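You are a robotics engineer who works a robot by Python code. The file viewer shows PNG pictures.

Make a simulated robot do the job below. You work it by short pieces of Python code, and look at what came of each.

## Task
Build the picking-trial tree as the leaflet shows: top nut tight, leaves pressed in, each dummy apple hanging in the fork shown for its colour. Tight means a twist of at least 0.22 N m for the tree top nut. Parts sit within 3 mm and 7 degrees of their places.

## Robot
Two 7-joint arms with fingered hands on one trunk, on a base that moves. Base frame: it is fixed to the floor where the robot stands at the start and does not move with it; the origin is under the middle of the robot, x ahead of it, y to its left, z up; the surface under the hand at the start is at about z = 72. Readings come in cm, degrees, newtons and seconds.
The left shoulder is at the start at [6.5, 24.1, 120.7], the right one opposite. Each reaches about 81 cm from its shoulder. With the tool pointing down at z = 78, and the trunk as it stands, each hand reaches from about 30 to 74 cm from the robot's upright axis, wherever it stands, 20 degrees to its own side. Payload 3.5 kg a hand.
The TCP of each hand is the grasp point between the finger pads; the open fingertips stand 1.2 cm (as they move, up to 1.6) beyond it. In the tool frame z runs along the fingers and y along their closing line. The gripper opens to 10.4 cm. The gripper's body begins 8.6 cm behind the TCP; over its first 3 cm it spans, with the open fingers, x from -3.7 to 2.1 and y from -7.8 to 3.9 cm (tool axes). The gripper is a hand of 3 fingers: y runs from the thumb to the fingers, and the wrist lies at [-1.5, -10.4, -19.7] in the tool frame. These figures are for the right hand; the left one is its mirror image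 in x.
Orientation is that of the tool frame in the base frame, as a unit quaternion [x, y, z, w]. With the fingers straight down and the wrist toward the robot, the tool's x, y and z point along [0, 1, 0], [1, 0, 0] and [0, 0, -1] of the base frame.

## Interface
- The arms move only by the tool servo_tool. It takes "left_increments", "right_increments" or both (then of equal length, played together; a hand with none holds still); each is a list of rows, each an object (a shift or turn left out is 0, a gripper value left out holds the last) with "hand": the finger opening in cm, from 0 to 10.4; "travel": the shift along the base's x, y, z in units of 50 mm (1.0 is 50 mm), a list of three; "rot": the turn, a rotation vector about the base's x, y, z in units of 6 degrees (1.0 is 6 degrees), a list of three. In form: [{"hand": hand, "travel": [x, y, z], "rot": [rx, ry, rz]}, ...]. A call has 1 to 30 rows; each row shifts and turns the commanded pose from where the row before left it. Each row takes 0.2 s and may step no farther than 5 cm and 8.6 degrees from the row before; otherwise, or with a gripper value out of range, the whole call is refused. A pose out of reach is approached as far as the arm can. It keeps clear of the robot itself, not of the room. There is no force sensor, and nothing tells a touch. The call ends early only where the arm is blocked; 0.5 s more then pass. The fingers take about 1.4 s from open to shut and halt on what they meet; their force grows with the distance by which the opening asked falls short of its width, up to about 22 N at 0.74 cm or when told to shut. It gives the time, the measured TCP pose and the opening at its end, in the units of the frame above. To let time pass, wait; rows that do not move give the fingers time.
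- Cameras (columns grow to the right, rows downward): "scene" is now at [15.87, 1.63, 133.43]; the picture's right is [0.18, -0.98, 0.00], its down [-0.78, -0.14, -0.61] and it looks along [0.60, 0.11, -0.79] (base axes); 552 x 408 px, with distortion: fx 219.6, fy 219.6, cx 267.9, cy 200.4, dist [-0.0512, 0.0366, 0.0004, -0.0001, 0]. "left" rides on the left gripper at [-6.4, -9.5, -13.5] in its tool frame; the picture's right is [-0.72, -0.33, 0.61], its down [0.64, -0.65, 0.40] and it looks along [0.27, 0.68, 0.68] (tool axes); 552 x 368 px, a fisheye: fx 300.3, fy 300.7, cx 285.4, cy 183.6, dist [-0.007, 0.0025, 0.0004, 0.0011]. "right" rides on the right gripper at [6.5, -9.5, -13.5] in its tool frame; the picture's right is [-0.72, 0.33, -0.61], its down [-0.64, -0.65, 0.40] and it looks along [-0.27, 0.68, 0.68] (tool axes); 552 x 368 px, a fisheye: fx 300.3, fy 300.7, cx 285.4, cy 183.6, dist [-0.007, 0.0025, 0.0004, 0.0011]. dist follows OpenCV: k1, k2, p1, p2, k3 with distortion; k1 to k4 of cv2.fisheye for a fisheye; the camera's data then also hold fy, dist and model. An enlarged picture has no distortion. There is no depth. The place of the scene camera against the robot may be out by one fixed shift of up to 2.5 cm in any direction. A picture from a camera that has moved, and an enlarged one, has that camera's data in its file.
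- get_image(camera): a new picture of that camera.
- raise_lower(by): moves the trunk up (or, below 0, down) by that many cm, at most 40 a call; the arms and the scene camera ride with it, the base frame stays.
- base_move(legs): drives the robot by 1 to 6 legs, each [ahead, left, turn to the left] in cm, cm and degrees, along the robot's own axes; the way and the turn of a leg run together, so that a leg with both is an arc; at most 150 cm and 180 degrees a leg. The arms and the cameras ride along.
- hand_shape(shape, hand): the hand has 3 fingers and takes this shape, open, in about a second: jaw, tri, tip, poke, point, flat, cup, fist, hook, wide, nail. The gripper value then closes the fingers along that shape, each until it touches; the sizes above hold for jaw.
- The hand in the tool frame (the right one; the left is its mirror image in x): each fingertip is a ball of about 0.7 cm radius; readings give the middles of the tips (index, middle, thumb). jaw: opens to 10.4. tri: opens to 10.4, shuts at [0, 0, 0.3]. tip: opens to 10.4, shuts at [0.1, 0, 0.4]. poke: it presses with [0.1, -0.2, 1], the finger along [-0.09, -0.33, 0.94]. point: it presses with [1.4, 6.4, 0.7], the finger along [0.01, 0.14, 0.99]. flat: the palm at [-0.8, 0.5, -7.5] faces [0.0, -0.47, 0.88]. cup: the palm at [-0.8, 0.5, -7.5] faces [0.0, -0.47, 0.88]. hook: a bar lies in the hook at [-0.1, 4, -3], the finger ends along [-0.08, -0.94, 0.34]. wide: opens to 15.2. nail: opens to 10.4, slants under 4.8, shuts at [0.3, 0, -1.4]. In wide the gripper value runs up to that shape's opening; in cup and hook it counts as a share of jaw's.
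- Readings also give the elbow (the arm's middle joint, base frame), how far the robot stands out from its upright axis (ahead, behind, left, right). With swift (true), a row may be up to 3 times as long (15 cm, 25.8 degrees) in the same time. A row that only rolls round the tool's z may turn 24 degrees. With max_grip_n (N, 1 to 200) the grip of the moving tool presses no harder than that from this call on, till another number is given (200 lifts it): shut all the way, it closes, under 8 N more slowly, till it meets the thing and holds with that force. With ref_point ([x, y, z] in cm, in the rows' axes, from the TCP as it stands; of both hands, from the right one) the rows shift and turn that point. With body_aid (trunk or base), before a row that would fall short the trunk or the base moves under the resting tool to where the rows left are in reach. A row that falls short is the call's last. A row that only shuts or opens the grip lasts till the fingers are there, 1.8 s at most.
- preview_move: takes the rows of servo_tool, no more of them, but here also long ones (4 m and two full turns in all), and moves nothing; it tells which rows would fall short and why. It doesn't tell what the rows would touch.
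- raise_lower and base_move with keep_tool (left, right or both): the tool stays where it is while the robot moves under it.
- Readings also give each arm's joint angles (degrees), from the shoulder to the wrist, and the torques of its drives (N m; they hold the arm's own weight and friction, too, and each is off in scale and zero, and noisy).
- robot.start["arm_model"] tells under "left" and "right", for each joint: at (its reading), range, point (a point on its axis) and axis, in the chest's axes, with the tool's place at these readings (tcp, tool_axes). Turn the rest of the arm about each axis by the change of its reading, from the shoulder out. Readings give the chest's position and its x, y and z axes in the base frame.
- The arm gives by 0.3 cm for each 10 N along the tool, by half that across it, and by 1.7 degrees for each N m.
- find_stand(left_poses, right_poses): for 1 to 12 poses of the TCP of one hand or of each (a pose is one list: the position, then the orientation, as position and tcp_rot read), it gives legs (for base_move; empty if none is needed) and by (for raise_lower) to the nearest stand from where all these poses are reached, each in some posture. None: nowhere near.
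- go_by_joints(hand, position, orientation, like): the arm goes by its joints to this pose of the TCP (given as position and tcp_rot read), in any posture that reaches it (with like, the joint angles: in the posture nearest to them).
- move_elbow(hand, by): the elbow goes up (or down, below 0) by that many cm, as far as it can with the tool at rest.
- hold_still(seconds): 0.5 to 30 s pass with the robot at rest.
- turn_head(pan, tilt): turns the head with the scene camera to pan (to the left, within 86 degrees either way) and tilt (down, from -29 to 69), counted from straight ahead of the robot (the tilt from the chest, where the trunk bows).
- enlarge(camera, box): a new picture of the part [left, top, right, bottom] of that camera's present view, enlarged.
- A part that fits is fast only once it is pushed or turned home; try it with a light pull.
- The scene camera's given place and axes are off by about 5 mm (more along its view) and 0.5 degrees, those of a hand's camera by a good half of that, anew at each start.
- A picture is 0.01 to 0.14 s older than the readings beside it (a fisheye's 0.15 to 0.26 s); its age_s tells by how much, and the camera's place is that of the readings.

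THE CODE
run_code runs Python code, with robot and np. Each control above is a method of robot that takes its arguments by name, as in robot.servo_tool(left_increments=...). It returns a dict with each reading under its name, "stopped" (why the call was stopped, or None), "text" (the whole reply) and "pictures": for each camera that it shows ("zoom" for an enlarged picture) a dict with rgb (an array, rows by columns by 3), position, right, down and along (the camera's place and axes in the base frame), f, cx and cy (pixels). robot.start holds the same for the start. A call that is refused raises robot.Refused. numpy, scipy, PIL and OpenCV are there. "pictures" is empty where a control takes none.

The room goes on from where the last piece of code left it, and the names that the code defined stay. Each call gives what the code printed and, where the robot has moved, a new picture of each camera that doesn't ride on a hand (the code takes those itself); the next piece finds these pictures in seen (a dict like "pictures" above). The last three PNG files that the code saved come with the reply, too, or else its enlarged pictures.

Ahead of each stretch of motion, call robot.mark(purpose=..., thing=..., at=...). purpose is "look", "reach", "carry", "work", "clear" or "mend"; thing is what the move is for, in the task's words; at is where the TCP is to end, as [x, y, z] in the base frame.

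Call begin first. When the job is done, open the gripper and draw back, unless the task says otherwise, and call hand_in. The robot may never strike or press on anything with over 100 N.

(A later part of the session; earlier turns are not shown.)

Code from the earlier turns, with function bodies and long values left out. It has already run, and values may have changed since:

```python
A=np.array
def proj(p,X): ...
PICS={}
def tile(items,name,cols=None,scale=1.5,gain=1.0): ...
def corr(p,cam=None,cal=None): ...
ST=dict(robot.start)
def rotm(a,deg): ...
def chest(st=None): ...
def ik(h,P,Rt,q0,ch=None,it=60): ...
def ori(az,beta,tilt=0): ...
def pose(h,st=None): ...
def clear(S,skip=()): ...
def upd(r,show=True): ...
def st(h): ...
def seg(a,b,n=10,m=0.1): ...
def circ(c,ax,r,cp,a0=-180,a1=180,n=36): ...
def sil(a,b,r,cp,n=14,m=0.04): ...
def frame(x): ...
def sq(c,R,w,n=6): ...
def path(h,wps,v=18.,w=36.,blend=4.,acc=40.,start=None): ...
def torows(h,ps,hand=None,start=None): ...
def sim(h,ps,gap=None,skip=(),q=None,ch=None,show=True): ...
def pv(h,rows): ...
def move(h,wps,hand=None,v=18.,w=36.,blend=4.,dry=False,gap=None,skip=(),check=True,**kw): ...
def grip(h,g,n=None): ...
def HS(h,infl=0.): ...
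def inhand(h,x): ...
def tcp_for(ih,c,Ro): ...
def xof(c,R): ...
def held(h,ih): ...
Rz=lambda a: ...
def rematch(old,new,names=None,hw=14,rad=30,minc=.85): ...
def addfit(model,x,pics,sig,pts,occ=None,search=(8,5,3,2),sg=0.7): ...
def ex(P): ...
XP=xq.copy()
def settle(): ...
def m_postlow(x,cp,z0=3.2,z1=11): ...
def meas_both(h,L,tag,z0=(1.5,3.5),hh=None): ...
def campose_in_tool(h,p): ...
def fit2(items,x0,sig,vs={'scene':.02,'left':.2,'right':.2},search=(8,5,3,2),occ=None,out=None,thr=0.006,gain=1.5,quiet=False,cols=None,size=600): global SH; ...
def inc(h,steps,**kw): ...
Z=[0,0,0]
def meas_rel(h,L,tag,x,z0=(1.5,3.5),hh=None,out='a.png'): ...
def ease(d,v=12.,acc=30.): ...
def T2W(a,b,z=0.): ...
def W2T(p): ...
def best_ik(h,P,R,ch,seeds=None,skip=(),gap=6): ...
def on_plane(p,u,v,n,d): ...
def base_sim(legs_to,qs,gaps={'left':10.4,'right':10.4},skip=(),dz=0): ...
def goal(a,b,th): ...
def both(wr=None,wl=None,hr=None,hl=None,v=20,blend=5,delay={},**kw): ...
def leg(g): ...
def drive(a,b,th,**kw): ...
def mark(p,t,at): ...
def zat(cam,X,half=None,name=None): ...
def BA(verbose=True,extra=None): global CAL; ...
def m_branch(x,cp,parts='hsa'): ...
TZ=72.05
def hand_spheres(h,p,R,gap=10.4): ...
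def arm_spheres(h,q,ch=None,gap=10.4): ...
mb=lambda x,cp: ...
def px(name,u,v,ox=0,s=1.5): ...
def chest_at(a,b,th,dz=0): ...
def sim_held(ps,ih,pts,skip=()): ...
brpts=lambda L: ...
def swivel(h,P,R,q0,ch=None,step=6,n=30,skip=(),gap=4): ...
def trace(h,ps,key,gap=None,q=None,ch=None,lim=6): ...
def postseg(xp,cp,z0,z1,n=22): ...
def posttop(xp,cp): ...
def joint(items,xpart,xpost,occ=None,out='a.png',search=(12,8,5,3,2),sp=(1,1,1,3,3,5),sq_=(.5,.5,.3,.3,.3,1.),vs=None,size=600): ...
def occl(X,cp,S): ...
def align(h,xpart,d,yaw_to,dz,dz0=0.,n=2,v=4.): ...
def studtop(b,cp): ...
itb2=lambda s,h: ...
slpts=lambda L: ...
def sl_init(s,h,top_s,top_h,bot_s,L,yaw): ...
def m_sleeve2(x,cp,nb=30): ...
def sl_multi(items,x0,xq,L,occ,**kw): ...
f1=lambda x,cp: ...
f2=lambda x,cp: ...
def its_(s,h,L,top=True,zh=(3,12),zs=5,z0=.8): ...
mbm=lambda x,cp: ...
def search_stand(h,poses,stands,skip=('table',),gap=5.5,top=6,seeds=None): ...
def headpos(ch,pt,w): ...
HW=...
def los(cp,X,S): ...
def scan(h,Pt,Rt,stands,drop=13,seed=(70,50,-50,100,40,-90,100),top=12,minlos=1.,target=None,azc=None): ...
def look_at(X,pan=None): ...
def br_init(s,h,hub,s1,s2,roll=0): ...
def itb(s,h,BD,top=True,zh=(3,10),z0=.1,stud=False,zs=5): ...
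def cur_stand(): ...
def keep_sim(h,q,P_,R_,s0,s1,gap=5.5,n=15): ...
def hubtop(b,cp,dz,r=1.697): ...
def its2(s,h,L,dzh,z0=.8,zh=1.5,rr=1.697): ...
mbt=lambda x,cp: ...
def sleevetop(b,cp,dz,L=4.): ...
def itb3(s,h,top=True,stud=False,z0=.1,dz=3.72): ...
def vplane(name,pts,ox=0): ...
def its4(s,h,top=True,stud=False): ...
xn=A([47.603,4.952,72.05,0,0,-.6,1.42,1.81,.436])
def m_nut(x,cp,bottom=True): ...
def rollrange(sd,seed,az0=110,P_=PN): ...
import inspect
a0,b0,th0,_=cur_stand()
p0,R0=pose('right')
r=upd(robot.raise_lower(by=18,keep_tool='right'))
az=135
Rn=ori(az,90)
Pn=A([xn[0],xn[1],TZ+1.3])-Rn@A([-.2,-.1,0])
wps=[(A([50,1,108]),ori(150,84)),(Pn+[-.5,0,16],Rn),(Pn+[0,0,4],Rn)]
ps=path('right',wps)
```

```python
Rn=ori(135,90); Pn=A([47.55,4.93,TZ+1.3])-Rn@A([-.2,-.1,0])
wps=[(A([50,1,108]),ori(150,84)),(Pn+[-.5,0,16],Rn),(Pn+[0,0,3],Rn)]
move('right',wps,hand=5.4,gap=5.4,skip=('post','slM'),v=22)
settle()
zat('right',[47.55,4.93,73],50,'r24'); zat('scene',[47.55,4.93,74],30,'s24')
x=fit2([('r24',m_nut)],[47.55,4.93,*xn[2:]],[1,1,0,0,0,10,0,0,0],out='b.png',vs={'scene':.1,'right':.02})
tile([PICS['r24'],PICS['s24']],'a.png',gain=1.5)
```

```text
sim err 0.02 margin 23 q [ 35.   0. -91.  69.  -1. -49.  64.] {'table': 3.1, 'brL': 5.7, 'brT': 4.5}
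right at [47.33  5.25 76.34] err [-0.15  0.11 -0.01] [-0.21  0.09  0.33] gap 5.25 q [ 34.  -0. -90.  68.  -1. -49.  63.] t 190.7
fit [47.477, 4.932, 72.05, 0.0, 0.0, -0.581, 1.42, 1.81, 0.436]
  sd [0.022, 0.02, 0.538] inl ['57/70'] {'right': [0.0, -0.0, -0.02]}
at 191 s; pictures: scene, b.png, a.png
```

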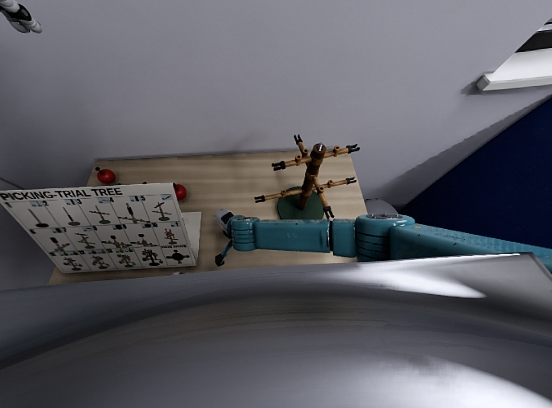

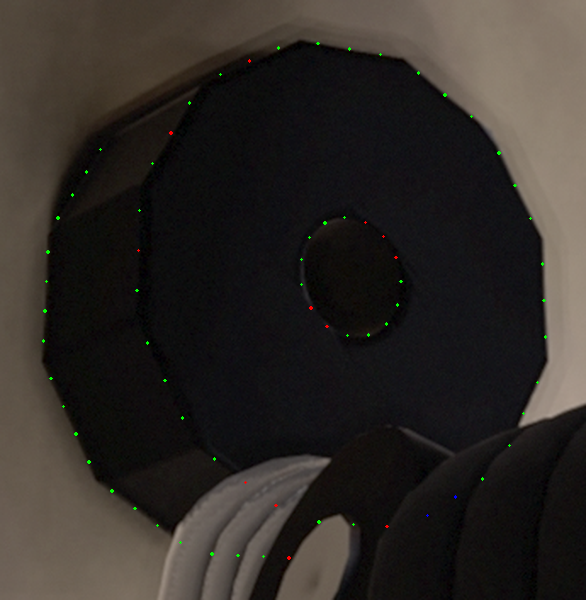

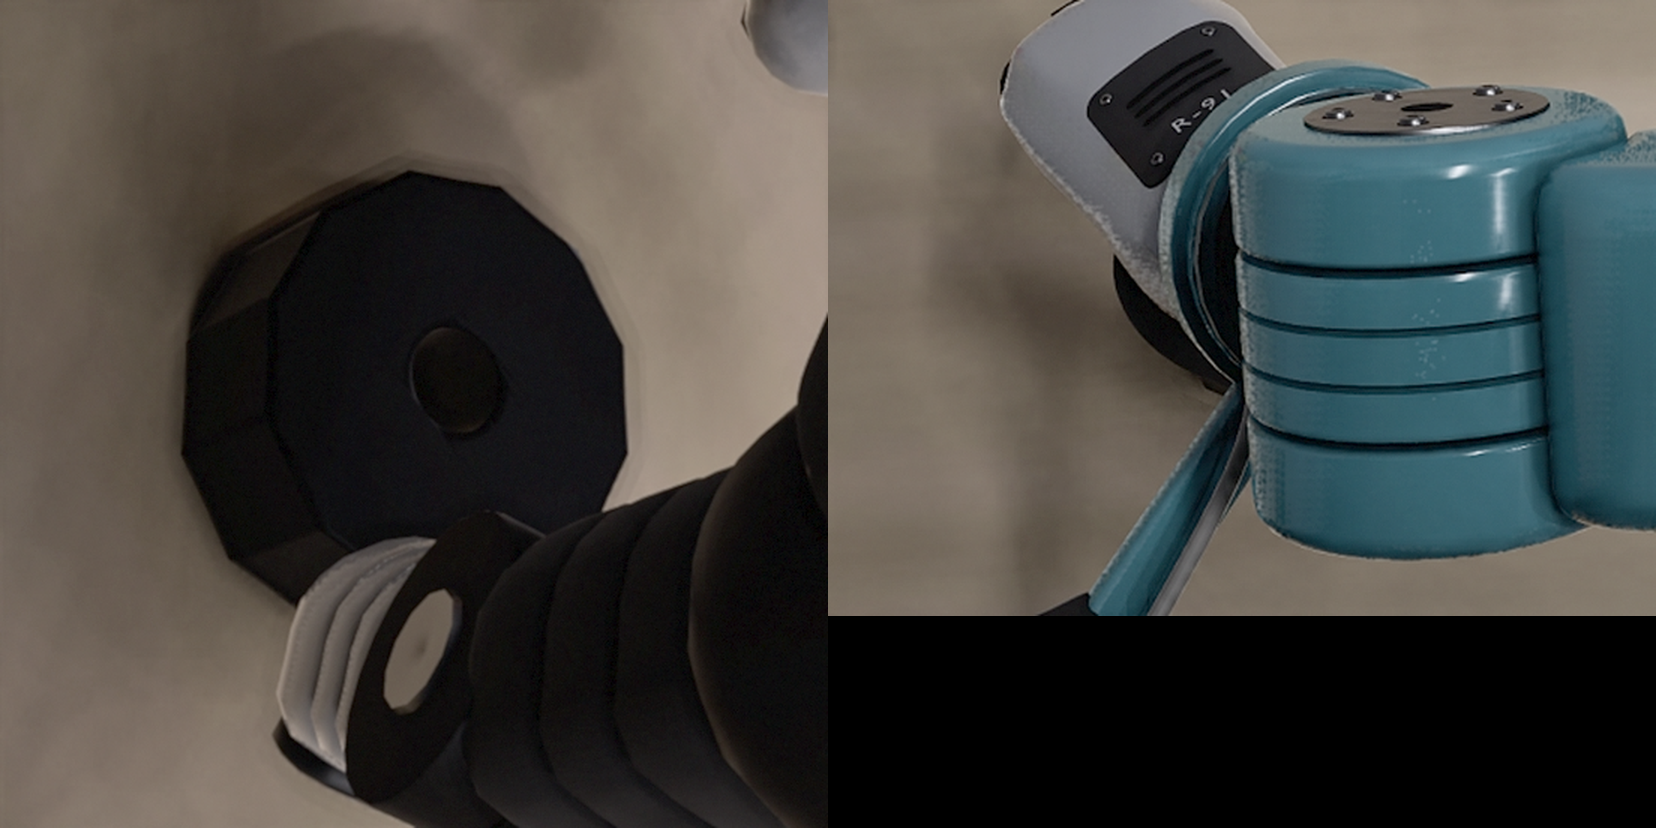

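```python
xn1=x.copy()
p,R=pose('right'); tgt=A([x[0],x[1],TZ+1.3])-R@A([-.2,-.1,0])
inc('right',ease(tgt-p,8))
grip('right',0,10); settle()
zat('right',[x[0],x[1],73],55,'r25')
x=fit2([('r25',m_nut)],xn1,[1,1,0,0,0,10,0,0,0],out='b.png',vs={'scene':.1,'right':.02})
p,R=pose('right'); print(R.T@(x[:3]-p))
tile([PICS['r25']],'a.png',gain=1.8)
```

```text
right at [47.43  4.95 73.31] gap 5.25 tq [8.01, -4.16, 2.64, 4.65, -0.45, 0.35, 0.0]
gap 2.93 [[0.7, 1.99, 0.36], [-1.16, 2.16, 0.31], [-0.01, -2.36, 0.27]] p [47.5   4.97 73.34]
fit [47.572, 4.818, 72.05, 0.0, 0.0, 1.19, 1.42, 1.81, 0.436]
  sd [0.024, 0.021, 0.853] inl ['37/51'] {'right': [-0.0, 0.0, 0.0]}
[-0.21 -0.06  1.33]
at 194 s; pictures: scene, b.png, a.png
```

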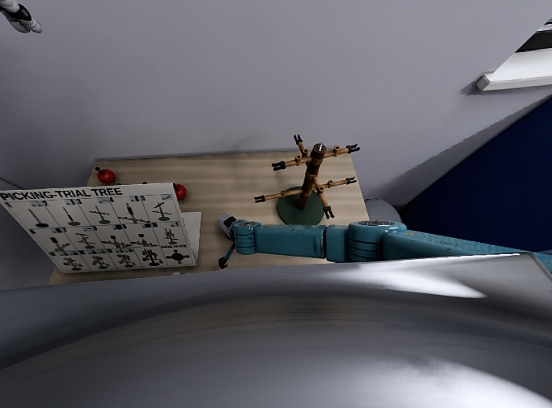

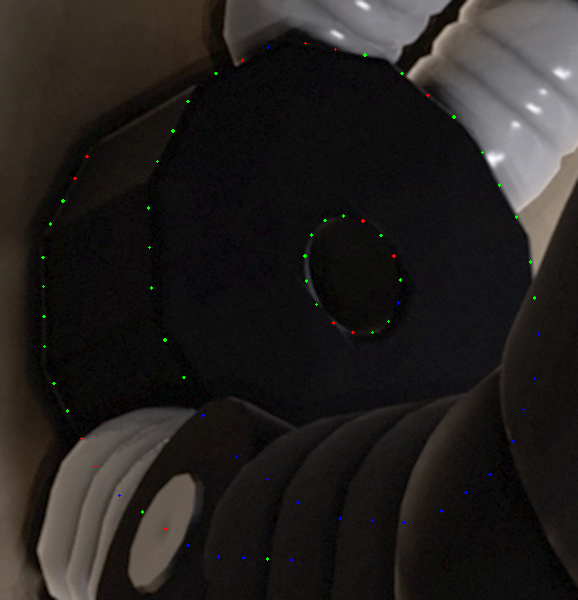

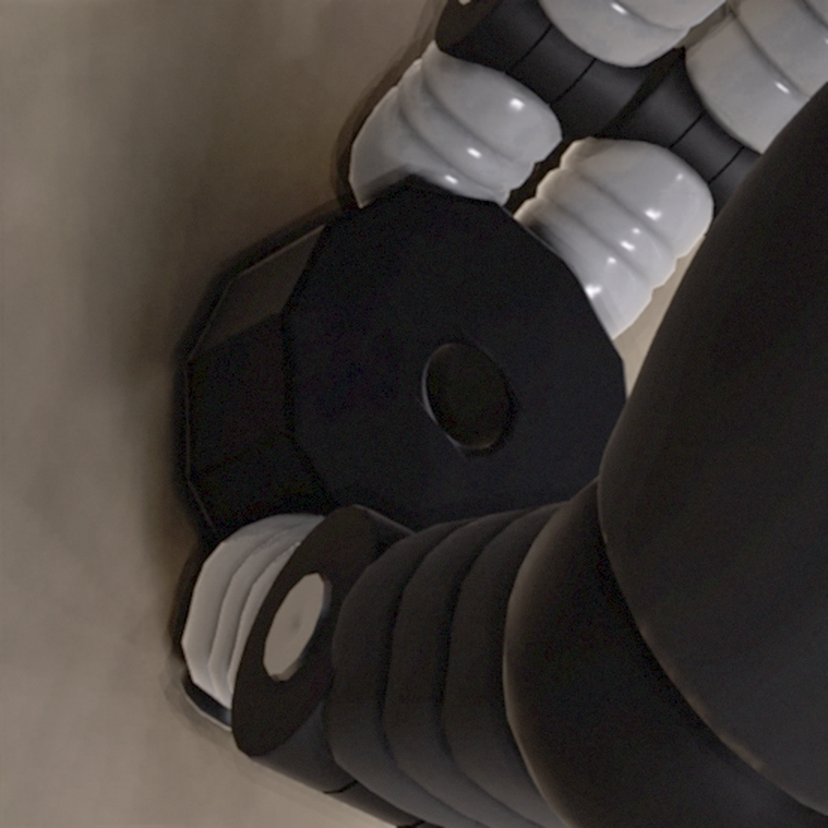

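```python
p,R=pose('right'); IHn=inhand('right',x[:6]) if False else None
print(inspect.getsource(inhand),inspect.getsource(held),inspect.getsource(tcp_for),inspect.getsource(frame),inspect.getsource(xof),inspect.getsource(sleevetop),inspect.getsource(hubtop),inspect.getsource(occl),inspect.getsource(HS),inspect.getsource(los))
for dz in (18,20,22,24):
    print(dz,rollrange((a0,b0,th0,dz),A([50,30,-60,80,80,-70,0.]),180,A([61.1,-17.15,107.5])))
```

```text
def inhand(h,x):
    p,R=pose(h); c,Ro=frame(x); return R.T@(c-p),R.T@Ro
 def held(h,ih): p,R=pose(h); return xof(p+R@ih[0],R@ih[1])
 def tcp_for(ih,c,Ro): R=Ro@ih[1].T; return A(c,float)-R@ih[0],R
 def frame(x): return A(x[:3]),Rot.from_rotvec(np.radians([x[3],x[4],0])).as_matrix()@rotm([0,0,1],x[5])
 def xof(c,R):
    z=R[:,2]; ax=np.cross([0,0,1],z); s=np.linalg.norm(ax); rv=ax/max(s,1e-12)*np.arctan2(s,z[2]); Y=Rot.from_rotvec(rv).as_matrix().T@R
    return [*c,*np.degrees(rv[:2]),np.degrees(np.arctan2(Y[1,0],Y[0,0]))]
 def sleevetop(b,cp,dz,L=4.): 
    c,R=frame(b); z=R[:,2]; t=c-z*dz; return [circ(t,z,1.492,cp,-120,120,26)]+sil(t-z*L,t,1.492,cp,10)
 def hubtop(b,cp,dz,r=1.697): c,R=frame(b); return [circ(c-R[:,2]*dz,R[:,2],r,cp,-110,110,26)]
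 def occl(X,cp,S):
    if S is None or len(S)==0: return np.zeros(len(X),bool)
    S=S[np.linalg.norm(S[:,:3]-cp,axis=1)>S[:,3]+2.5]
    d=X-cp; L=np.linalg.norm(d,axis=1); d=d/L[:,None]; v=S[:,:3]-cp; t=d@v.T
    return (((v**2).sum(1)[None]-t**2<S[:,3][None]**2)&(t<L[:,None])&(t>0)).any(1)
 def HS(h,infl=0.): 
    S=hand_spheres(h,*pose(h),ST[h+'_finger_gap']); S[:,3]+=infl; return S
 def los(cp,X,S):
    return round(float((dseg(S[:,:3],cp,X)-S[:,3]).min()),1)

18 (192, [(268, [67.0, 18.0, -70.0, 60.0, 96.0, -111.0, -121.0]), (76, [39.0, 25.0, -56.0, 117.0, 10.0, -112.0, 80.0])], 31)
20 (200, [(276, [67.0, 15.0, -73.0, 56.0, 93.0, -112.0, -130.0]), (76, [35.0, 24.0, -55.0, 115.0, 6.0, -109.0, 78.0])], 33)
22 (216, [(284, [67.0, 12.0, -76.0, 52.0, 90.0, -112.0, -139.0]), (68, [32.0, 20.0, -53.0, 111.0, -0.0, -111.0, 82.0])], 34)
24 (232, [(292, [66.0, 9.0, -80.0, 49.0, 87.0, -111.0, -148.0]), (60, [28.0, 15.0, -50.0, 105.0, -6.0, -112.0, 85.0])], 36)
at 194 s; pictures: none, as the robot has not moved
```

```python
IHn=inhand('right',x[:6]); print(IHn[0])
mark('carry','tree top nut',[61.1,-17.15,107.8])
r=upd(robot.raise_lower(by=12)); st('right'); print(cur_stand())
p,R=pose('right')
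Rs=ori(270,90); Ps=A([61.1,-17.15,107.6])-Rs@IHn[0]
wps=[(A([48,3,109]),ori(180,90)),(Ps+[-3,4,2],ori(255,90)),(Ps,Rs)]
move('right',wps,gap=3,dry=True,skip=('post','slM'))
ch=chest(); cp=headpos(ch,(-20,55),HW)
for az in (290,280,270,260,250,240):
    Rs_=ori(az,90); q,e=ik('right',Ps,Rs_,A([67,12,-76,52,90,-112,-139.]),ch); S=arm_spheres('right',q,ch,3)
    print(az,round(e,2),q.round(0),los(cp,A([61.1,-17.15,106.4]),S),los(cp,A([61.1,-17.15,109]),S))
```

```text
[-0.21 -0.06  1.33]
right p [47.43  5.13 85.25] z [-0. -0. -1.] y [ 0.7   0.71 -0.  ] gap 2.84 q [ 32.  -4. -90.  55.  -2. -40.  64.] elbow [ 38. -27. 119.] t 196.5
[ 13.49 -15.44   0.54  24.27]
sim err 0.01 margin 18 q [  76.   17.  -97.   55.  113.  -97. -130.] {'brT': 4.9}
PREVIEW 22 every row is in reach
290 0.0 [  67.   12.  -78.   53.   88. -113. -144.] -0.6 -0.7
280 0.0 [  66.   14.  -75.   54.   90. -110. -136.] -0.8 -0.7
270 0.0 [  65.   16.  -72.   55.   93. -108. -128.] -0.2 -0.3
260 0.0 [  63.   19.  -70.   58.   94. -104. -119.] -0.4 -0.6
250 0.01 [  61.   22.  -67.   62.   96. -100. -110.] -0.8 -0.9
240 0.0 [  59.   25.  -65.   66.   96.  -95. -101.] -0.4 -0.6
at 196 s; pictures: scene
```

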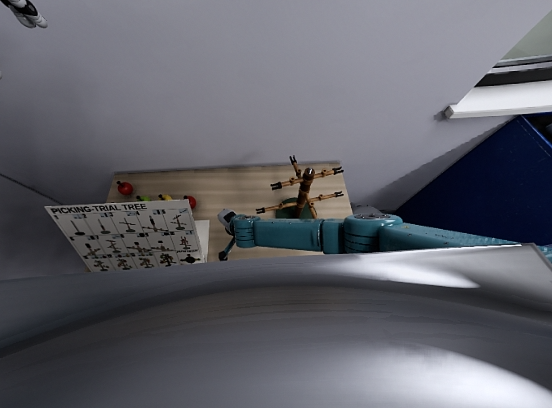

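```python
move('right',wps,gap=3,skip=('post','slM'),v=22,w=40); settle()
print(ST["right joints allow a turn about the tool's z of"])
zat('right',[61.1,-17.15,106.8],62,'r26'); zat('scene',[61.1,-17.15,106],20,'s26')
tile([PICS['r26'],PICS['s26']],'a.png',gain=1.8)
```

```text
sim err 0.01 margin 18 q [  76.   17.  -97.   55.  113.  -97. -130.] {'brT': 4.9}
right at [ 61.11 -17.41 108.94] err [ 0.07 -0.05  0.01] [-0.08  0.24 -0.24] gap 2.78 q [  75.   17.  -95.   55.  112.  -97. -130.] t 201.0
[100.0, -60.0]
at 201 s; pictures: scene, a.png
```

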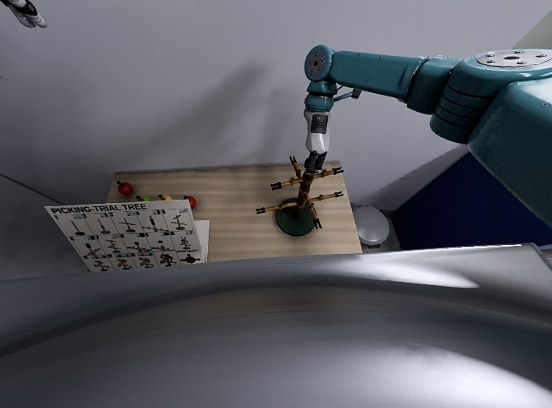

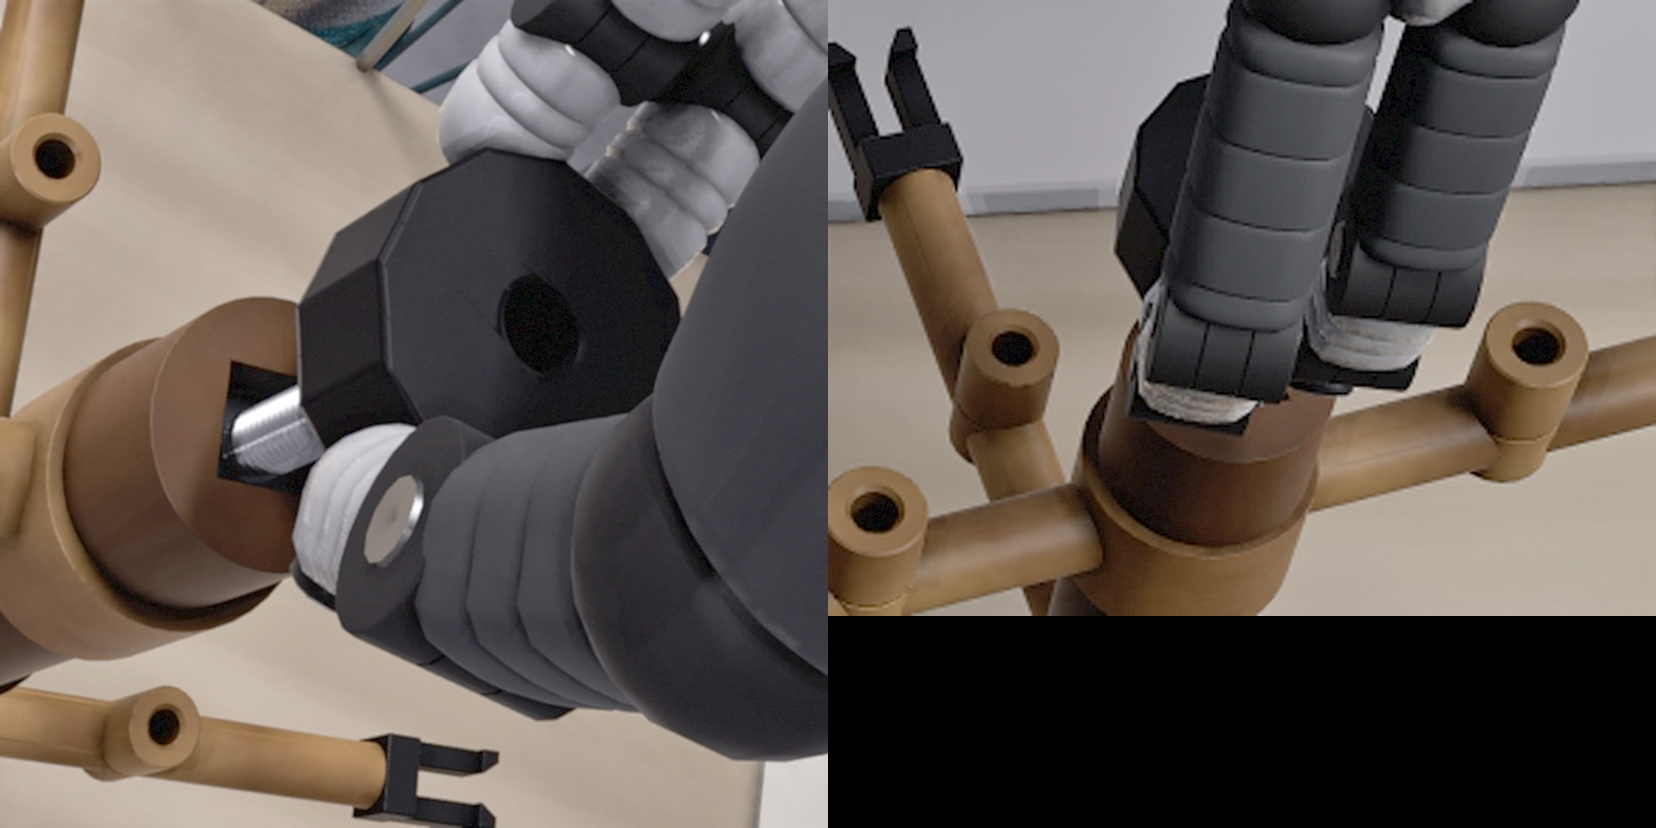

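```python
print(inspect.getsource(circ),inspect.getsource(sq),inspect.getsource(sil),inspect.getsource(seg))
def m_tree(b,cp,g,parts='TqsSM'):
    # g: zT, half square, top socket r, z, mid socket r, z, outer r, stud z, yaw top, yaw mid
    c,R=frame(b); X,Y,z=R.T; L=[]
    if 'T' in parts: L.append(circ(c+z*g[0],z,1.492,cp,n=28))
    if 'q' in parts:
        V=[c+z*g[0]+g[1]*(X*i+Y*j) for i,j in((1,1),(-1,1),(-1,-1),(1,-1),(1,1))]; L+=[seg(V[k],V[k+1],5,.15) for k in range(4)]
    if 's' in parts: L.append(circ(c+z*g[7],z,.305,cp,n=14))
    if 'u' in parts: L+=sil(c+z*.7,c+z*(g[7]-.2),.39,cp,6)
    if 'S' in parts:
        for s_ in(1,-1): L.append(circ(c+R@Rz(g[8])@A([0,s_*g[2],g[3]]),z,g[6],cp,n=20))
    if 'M' in parts:
        for s_ in(1,-1): L.append(circ(c+R@Rz(g[9])@A([s_*g[4],0,g[5]]),z,g[6],cp,n=20))
    return L
G0=[.6,.62,5.0,-.9,6.25,-7.65,.74,2.44,0,0]
f=lambda x,cp:m_tree(x[:6],cp,x[6:])
x=fit2([('r23t',f),('s23t',f)],[*XP[:6],*G0],[.5,.5,.3,.3,.3,2, .2,.05,.1,.2,.1,.2,.03,0,2,2],vs={'scene':.15,'right':.1},out='a.png',search=(12,8,5,3,2),size=800)
```

```text
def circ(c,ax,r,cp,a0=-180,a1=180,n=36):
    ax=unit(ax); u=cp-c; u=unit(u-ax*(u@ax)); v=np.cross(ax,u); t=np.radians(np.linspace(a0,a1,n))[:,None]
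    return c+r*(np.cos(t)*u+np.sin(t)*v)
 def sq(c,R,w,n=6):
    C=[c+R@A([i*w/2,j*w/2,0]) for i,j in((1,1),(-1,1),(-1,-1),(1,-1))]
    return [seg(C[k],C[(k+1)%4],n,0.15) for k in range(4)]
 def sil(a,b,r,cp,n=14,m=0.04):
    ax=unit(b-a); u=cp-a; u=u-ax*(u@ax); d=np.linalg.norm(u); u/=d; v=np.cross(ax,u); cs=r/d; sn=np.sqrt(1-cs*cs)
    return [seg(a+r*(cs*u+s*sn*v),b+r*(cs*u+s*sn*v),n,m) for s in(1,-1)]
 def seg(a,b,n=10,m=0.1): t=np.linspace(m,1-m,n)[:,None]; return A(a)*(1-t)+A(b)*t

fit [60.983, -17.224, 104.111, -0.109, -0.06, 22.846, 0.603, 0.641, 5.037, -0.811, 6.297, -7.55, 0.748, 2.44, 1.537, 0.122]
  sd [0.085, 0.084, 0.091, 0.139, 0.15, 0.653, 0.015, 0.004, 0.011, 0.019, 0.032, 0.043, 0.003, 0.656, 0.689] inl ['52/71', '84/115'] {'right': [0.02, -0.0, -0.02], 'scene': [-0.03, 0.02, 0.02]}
at 201 s; pictures: a.png
```

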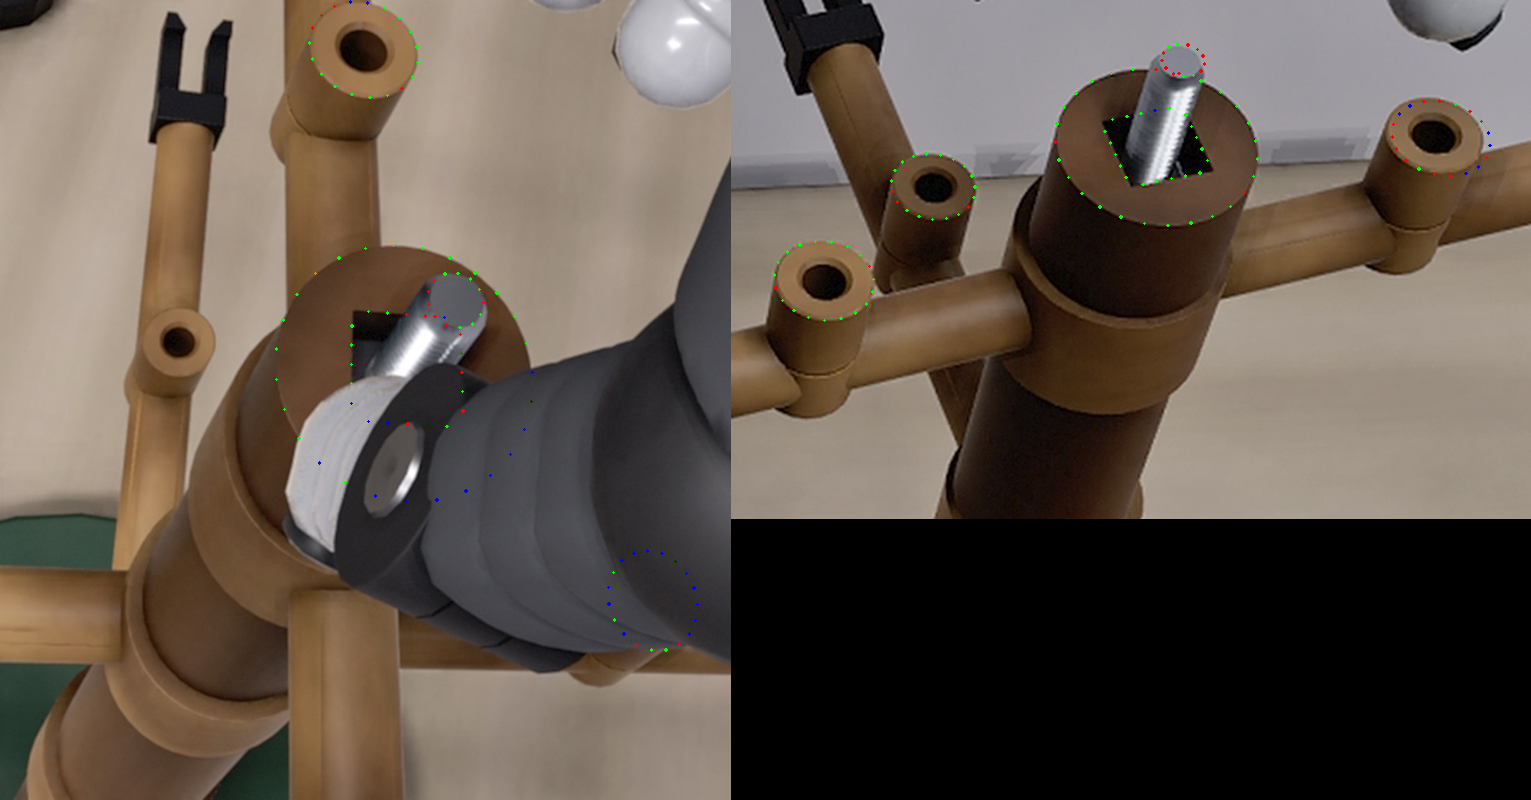

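```python
def m_tree(b,cp,g,parts='TqsSM'):
    # frame at the stud (shoulder height). g: T dx,dy,z,yaw | top dx,dy,z,yaw,tilt | mid dx,dy,z,yaw,tilt
    c,R=frame(b); X,Y,z=R.T; L=[]
    t=c+R@A(g[:3]); Rt=R@Rz(g[3])
    if 'T' in parts: L.append(circ(t,z,1.492,cp,n=28))
    if 'q' in parts: L+=sq(t,Rt,1.28,5)
    if 's' in parts: L.append(circ(c+z*2.44,z,.305,cp,n=14))
    if 'u' in parts: L+=sil(c+z*.9,c+z*2.25,.39,cp,6)
    if 'S' in parts:
        for s_ in(1,-1): L.append(circ(c+R@(A(g[4:7])+Rz(g[7])@rotm([1,0,0],g[8])@A([0,s_*5.0,0])),z,.747,cp,n=20))
    if 'M' in parts:
        for s_ in(1,-1): L.append(circ(c+R@(A(g[9:12])+Rz(g[12])@rotm([0,1,0],g[13])@A([s_*6.25,0,0])),z,.747,cp,n=20))
    return L
G0=[0,0,.6,-1.3, 0,0,-.81,0,0, 0,0,-7.55,-1,0]
f=lambda x,cp:m_tree(x[:6],cp,x[6:],'TqsuSM')
x=fit2([('r23t',f),('s23t',f)],[60.98,-17.22,104.1,0,0,24.2,*G0],[.5,.5,.3,.1,.1,0, .05,.05,.1,2, .05,.05,.1,2,1, .05,.05,.1,2,1],vs={'scene':.15,'right':.1},out='b.png',search=(8,5,3,2),size=800)
XT=x[:6].copy(); GT=x[6:].copy()
ND=[1.42,1.81,.436]
xh=held('right',IHn); print(xh)
occ=HS('right',-.1)
xn2=fit2([('r26',lambda x,cp:m_nut([*x,*ND],cp))],xh,[.5,.5,.5,10,10,10],occ=occ,out='a.png',search=(20,12,8,5,3,2),vs={'right':.01})
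```

```text
fit [60.997, -17.165, 104.046, 0.011, -0.001, 24.2, -0.05, -0.039, 0.677, -2.197, 0.006, 0.002, -0.748, 0.763, -0.047, 0.007, -0.004, -7.52, -1.747, -0.327]
  sd [0.084, 0.084, 0.089, 0.092, 0.089, 0.007, 0.006, 0.011, 0.68, 0.013, 0.011, 0.013, 0.148, 0.218, 0.023, 0.049, 0.075, 0.478, 0.695] inl ['68/84', '117/133'] {'right': [0.0, -0.01, 0.01], 'scene': [-0.0, 0.02, -0.01]}
[np.float64(61.16758426953773), np.float64(-17.20925937101616), np.float64(107.61860700888353), np.float64(-0.2853746520414334), np.float64(0.35004661476846366), np.float64(135.53267144316575)]
fit [61.228, -17.314, 107.627, 0.577, -1.306, 135.435]
  sd [0.03, 0.016, 0.034, 0.368, 0.376, 0.683] inl ['39/48'] {'right': [-0.0, 0.0, -0.0]}
at 201 s; pictures: b.png, a.png
```

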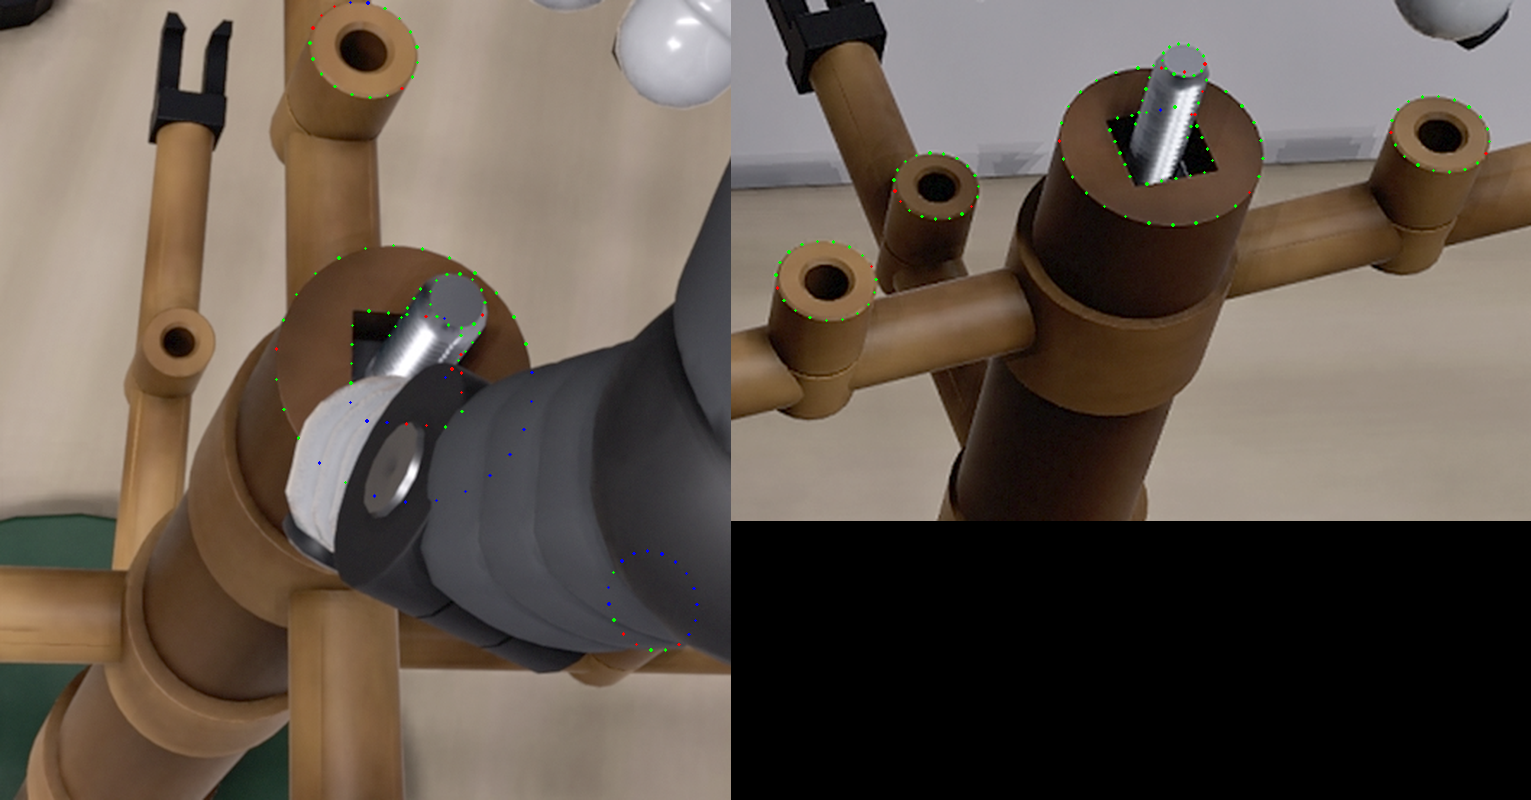

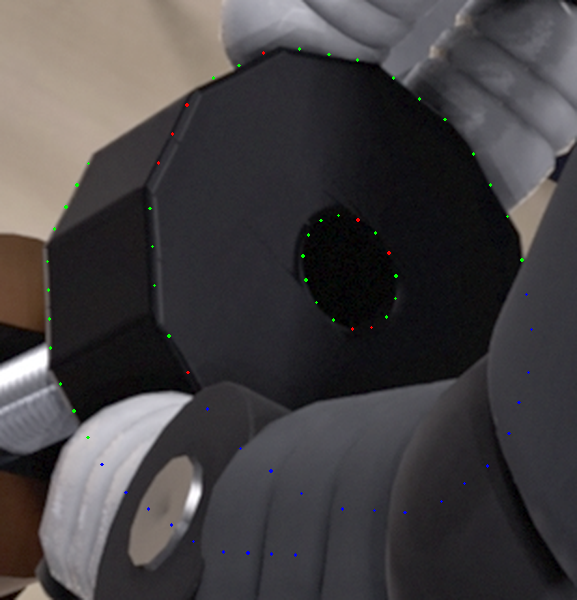

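```python
occ=np.vstack([HS('right',0.),np.r_[xn2[:3]+[0,0,.7],1.85]])
xt=fit2([('r26',lambda x,cp:m_tree(x,cp,GT,'TquSM')),('s26',lambda x,cp:m_tree(x,cp,GT,'TSM'))],XT,[.5,.5,.3,.1,.1,1],occ=occ,out='a.png',search=(20,12,8,5,3,2),vs={'right':.01,'scene':.3},size=800)
print('offset nut-stud',(xn2[:3]-xt[:3]).round(3))
xs=fit2([('s26',lambda x,cp:m_nut([*x,*ND],cp))],[*(xn2[:3]-SH['scene']),*xn2[3:]],[.2,.2,.05,.3,.3,.5],occ=HS('right',0),out='b.png',search=(8,5,3,2),vs={'scene':.001})
```

```text
fit [61.373, -17.6, 104.063, -0.036, 0.167, 24.255]
  sd [0.028, 0.019, 0.055, 0.047, 0.041, 0.046] inl ['34/57', '51/61'] {'right': [-0.0, 0.0, -0.0], 'scene': [0.34, -0.42, 0.05]}
offset nut-stud [-0.14  0.28  3.56]
fit [60.922, -17.067, 107.581, 0.583, -1.307, 135.428]
  sd [0.062, 0.035, 0.049, 0.3, 0.3, 0.5] inl ['2/3'] {'scene': [-0.0, 0.0, -0.0]}
at 201 s; pictures: a.png, b.png
```

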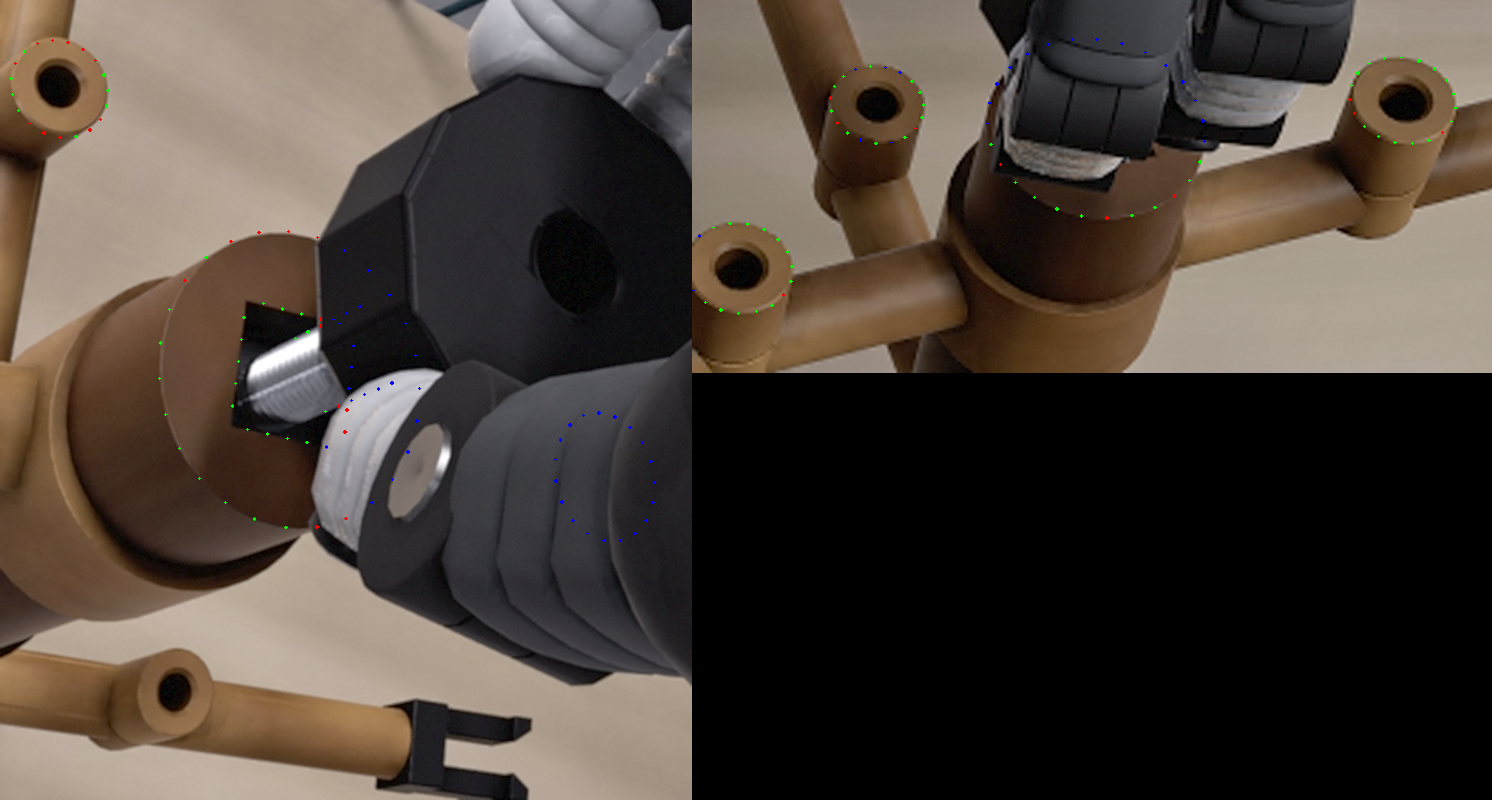

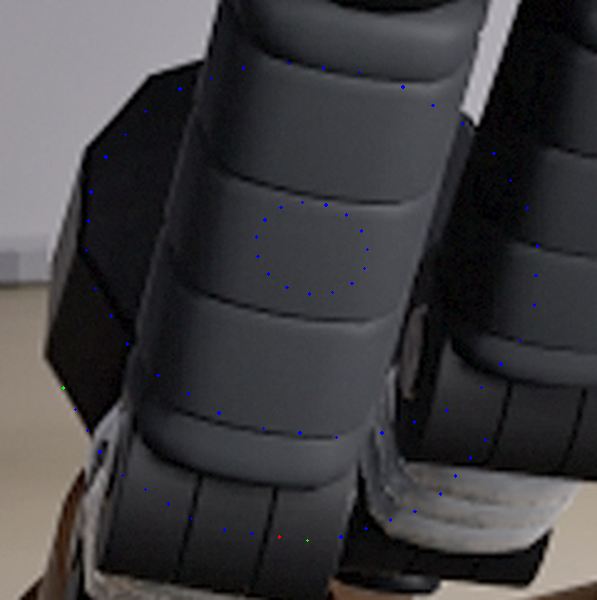

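```python
def keep(Ls,pic,fn):
    c=corr(PICS[pic]); return [l for l in Ls if fn(proj(c,l).mean(0))]
c26=corr(PICS['s26']); Ls=m_nut([*(xn2[:3]-[.34,-.42,.05]),*xn2[3:],*ND],c26['position']); U=[proj(c26,l).mean(0) for l in Ls]
idx=[i for i,u in enumerate(U) if u[0]<243 and i!=12]; print(idx,[U[i].round(0) for i in idx])
def f_s(x,cp):
    L=m_nut([*x[:6],*ND],cp); return [L[i] for i in idx]+m_tree(x[6:],cp,GT,'SM')+[circ(frame(x[6:])[0]+frame(x[6:])[1]@GT[:3],A([0,0,1.]),1.492,cp,-50,70,16)]
def f_r(x,cp):
    t=frame(x[6:])[0]+frame(x[6:])[1]@GT[:3]
    return m_nut([*x[:6],*ND],cp)+m_tree(x[6:],cp,GT,'qSM')+[circ(t,A([0,0,1.]),1.492,cp,-10,170,26)][:0]+m_tree(x[6:],cp,GT,'T')
occ=HS('right',-.45)
xj=fit2([('r26',f_r),('s26',f_s)],[*xn2,*xt],[.3,.3,.3,3,3,3,.3,.3,.3,.4,.4,1],occ=None,out='a.png',search=(8,5,3,2),vs={'right':.01,'scene':.6},size=800)
print('offset',(xj[:3]-xj[6:9]).round(3),(xj[3:5]-xj[9:11]).round(2))
```

```text
[0, 9, 10, 11, 13, 17] [array([239., 183.]), array([214.,  79.]), array([199., 114.]), array([208., 152.]), array([227., 225.]), array([197., 194.])]
fit [61.185, -17.302, 107.575, 0.126, -1.114, 135.827, 61.328, -17.57, 103.965, -0.272, 0.431, 24.462]
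  sd [0.025, 0.015, 0.028, 0.279, 0.306, 0.615, 0.019, 0.014, 0.033, 0.065, 0.039, 0.069] inl ['88/107', '23/42'] {'right': [0.0, -0.0, 0.0], 'scene': [-0.24, -0.01, 0.3]}
offset [-0.14  0.27  3.61] [ 0.4  -1.54]
at 201 s; pictures: a.png
```

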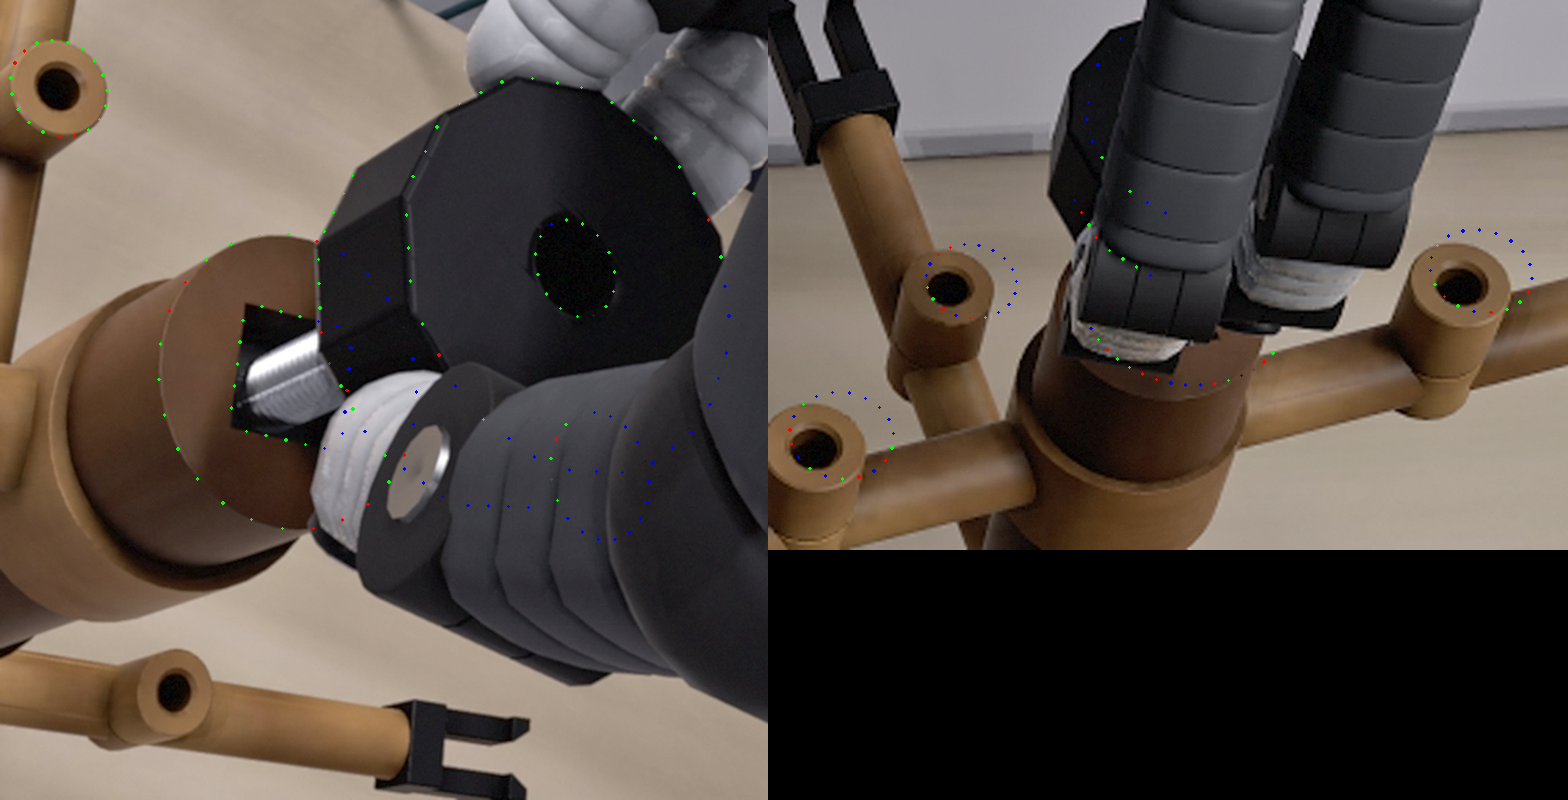

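```python
def shifted(k,d):
    p=dict(PICS[k]); p['position']=list(A(p['position'],float)+A(d,float)); PICS[k+'_']=p; return k+'_'
k=shifted('s26',[.34,-.42,.05])
idx=[9,10,11,17]
xj=fit2([('r26',f_r),(k,f_s)],[*xn2,*xt],[.3,.3,.3,3,3,3,.3,.3,.3,.4,.4,1],occ=None,out='a.png',search=(12,8,5,3,2),vs={'right':.01,'scene':.2},size=800)
print('offset',(xj[:3]-xj[6:9]).round(3),(xj[3:5]-xj[9:11]).round(2))
```

```text
fit [61.267, -17.318, 107.672, 1.677, -2.247, 135.522, 61.316, -17.558, 103.933, 0.012, 0.049, 24.21]
  sd [0.023, 0.014, 0.027, 0.288, 0.346, 0.617, 0.018, 0.014, 0.031, 0.05, 0.04, 0.044] inl ['67/107', '72/84'] {'right': [0.0, -0.0, 0.0], 'scene': [-0.05, 0.04, -0.14]}
offset [-0.05  0.24  3.74] [ 1.67 -2.3 ]
at 201 s; pictures: a.png
```

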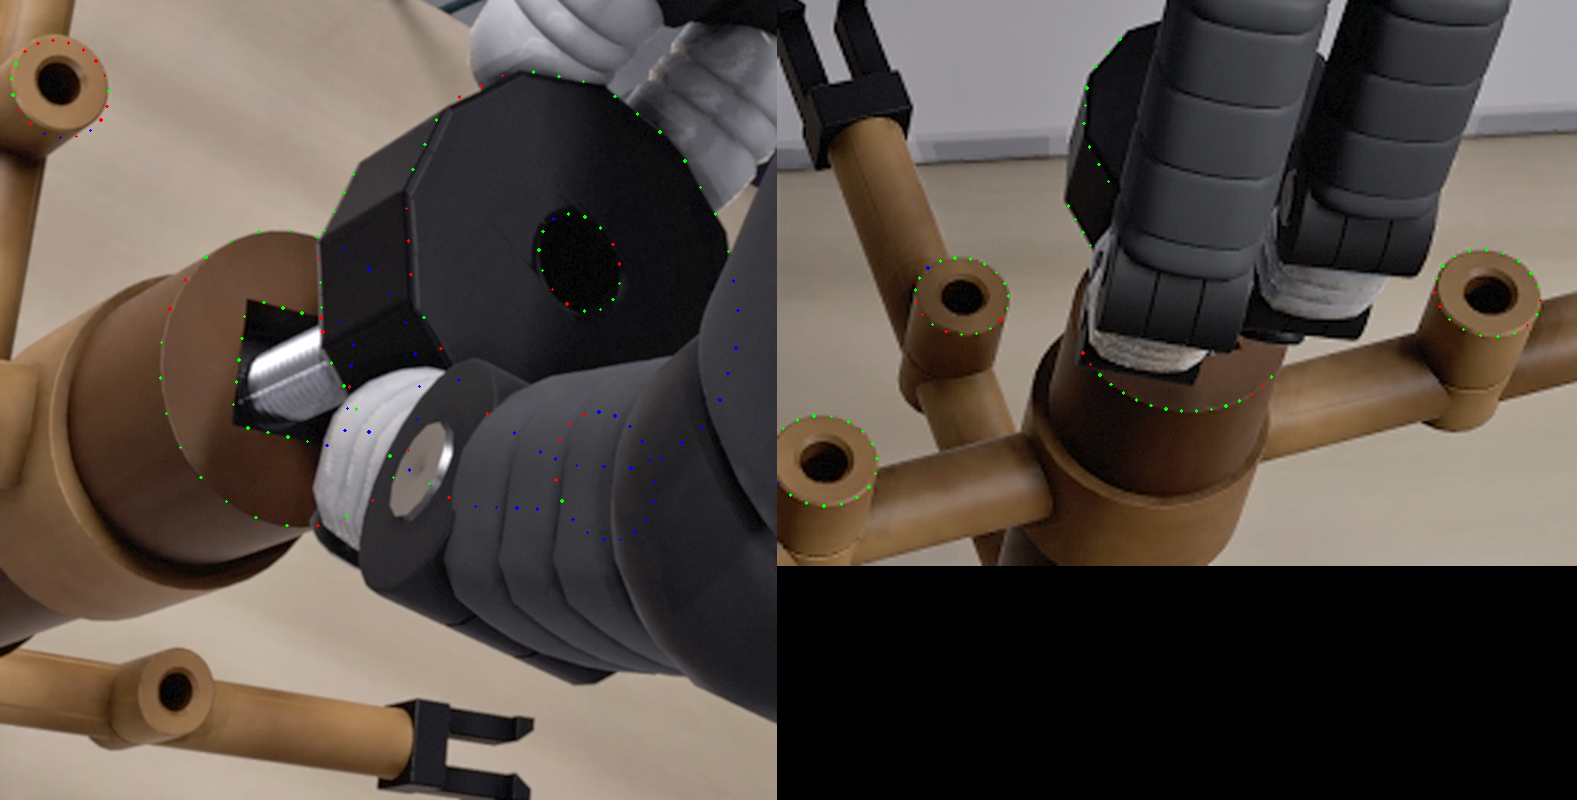

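```python
inc('right',[([.10,-.27,-.3],Z,1),([0,0,-.55],Z,1)]); settle()
zat('right',[61.3,-17.55,106.3],62,'r27'); zat('scene',[61.1,-17.15,106],20,'s27')
p,R=pose('right')
xn3=xn2+[.1,-.27,-.85,0,0,0]
x1=fit2([('r27',f_r)],[*xn3,*xt],[.3,.3,.3,3,3,3,.3,.3,.3,.4,.4,1],out='b.png',search=(12,8,5,3,2),vs={'right':.01},size=700)
print('offset',(x1[:3]-x1[6:9]).round(3),(x1[3:5]-x1[9:11]).round(2))
k=shifted('s27',[.34,-.42,.05])
xj=fit2([('r27',f_r),(k,f_s)],x1,[.3,.3,.3,3,3,3,.3,.3,.3,.4,.4,1],occ=None,out='a.png',search=(12,8,5,3,2),vs={'right':.01,'scene':.2},size=800)
print('offset',(xj[:3]-xj[6:9]).round(3),(xj[3:5]-xj[9:11]).round(2))
```

```text
right at [ 61.36 -17.76 108.16] gap 2.78 tq [15.06, 0.24, 4.69, -0.11, 0.21, -0.32, 0.05]
fit [61.287, -17.695, 106.892, 0.318, -1.433, 136.155, 61.074, -17.476, 103.872, -0.065, 0.538, 25.201]
  sd [0.031, 0.016, 0.037, 0.285, 0.369, 0.615, 0.032, 0.024, 0.058, 0.091, 0.092, 0.214] inl ['80/106'] {'right': [0.0, -0.0, 0.0]}
offset [ 0.21 -0.22  3.02] [ 0.38 -1.97]
fit [61.321, -17.707, 106.933, 0.411, -1.805, 136.344, 60.875, -17.505, 103.766, 0.075, -0.172, 24.763]
  sd [0.024, 0.014, 0.028, 0.273, 0.323, 0.558, 0.02, 0.014, 0.029, 0.064, 0.047, 0.067] inl ['67/98', '30/48'] {'right': [0.0, -0.0, 0.0], 'scene': [-0.19, 0.09, -0.03]}
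offset [ 0.45 -0.2   3.17] [ 0.34 -1.63]
at 203 s; pictures: scene, b.png, a.png
```

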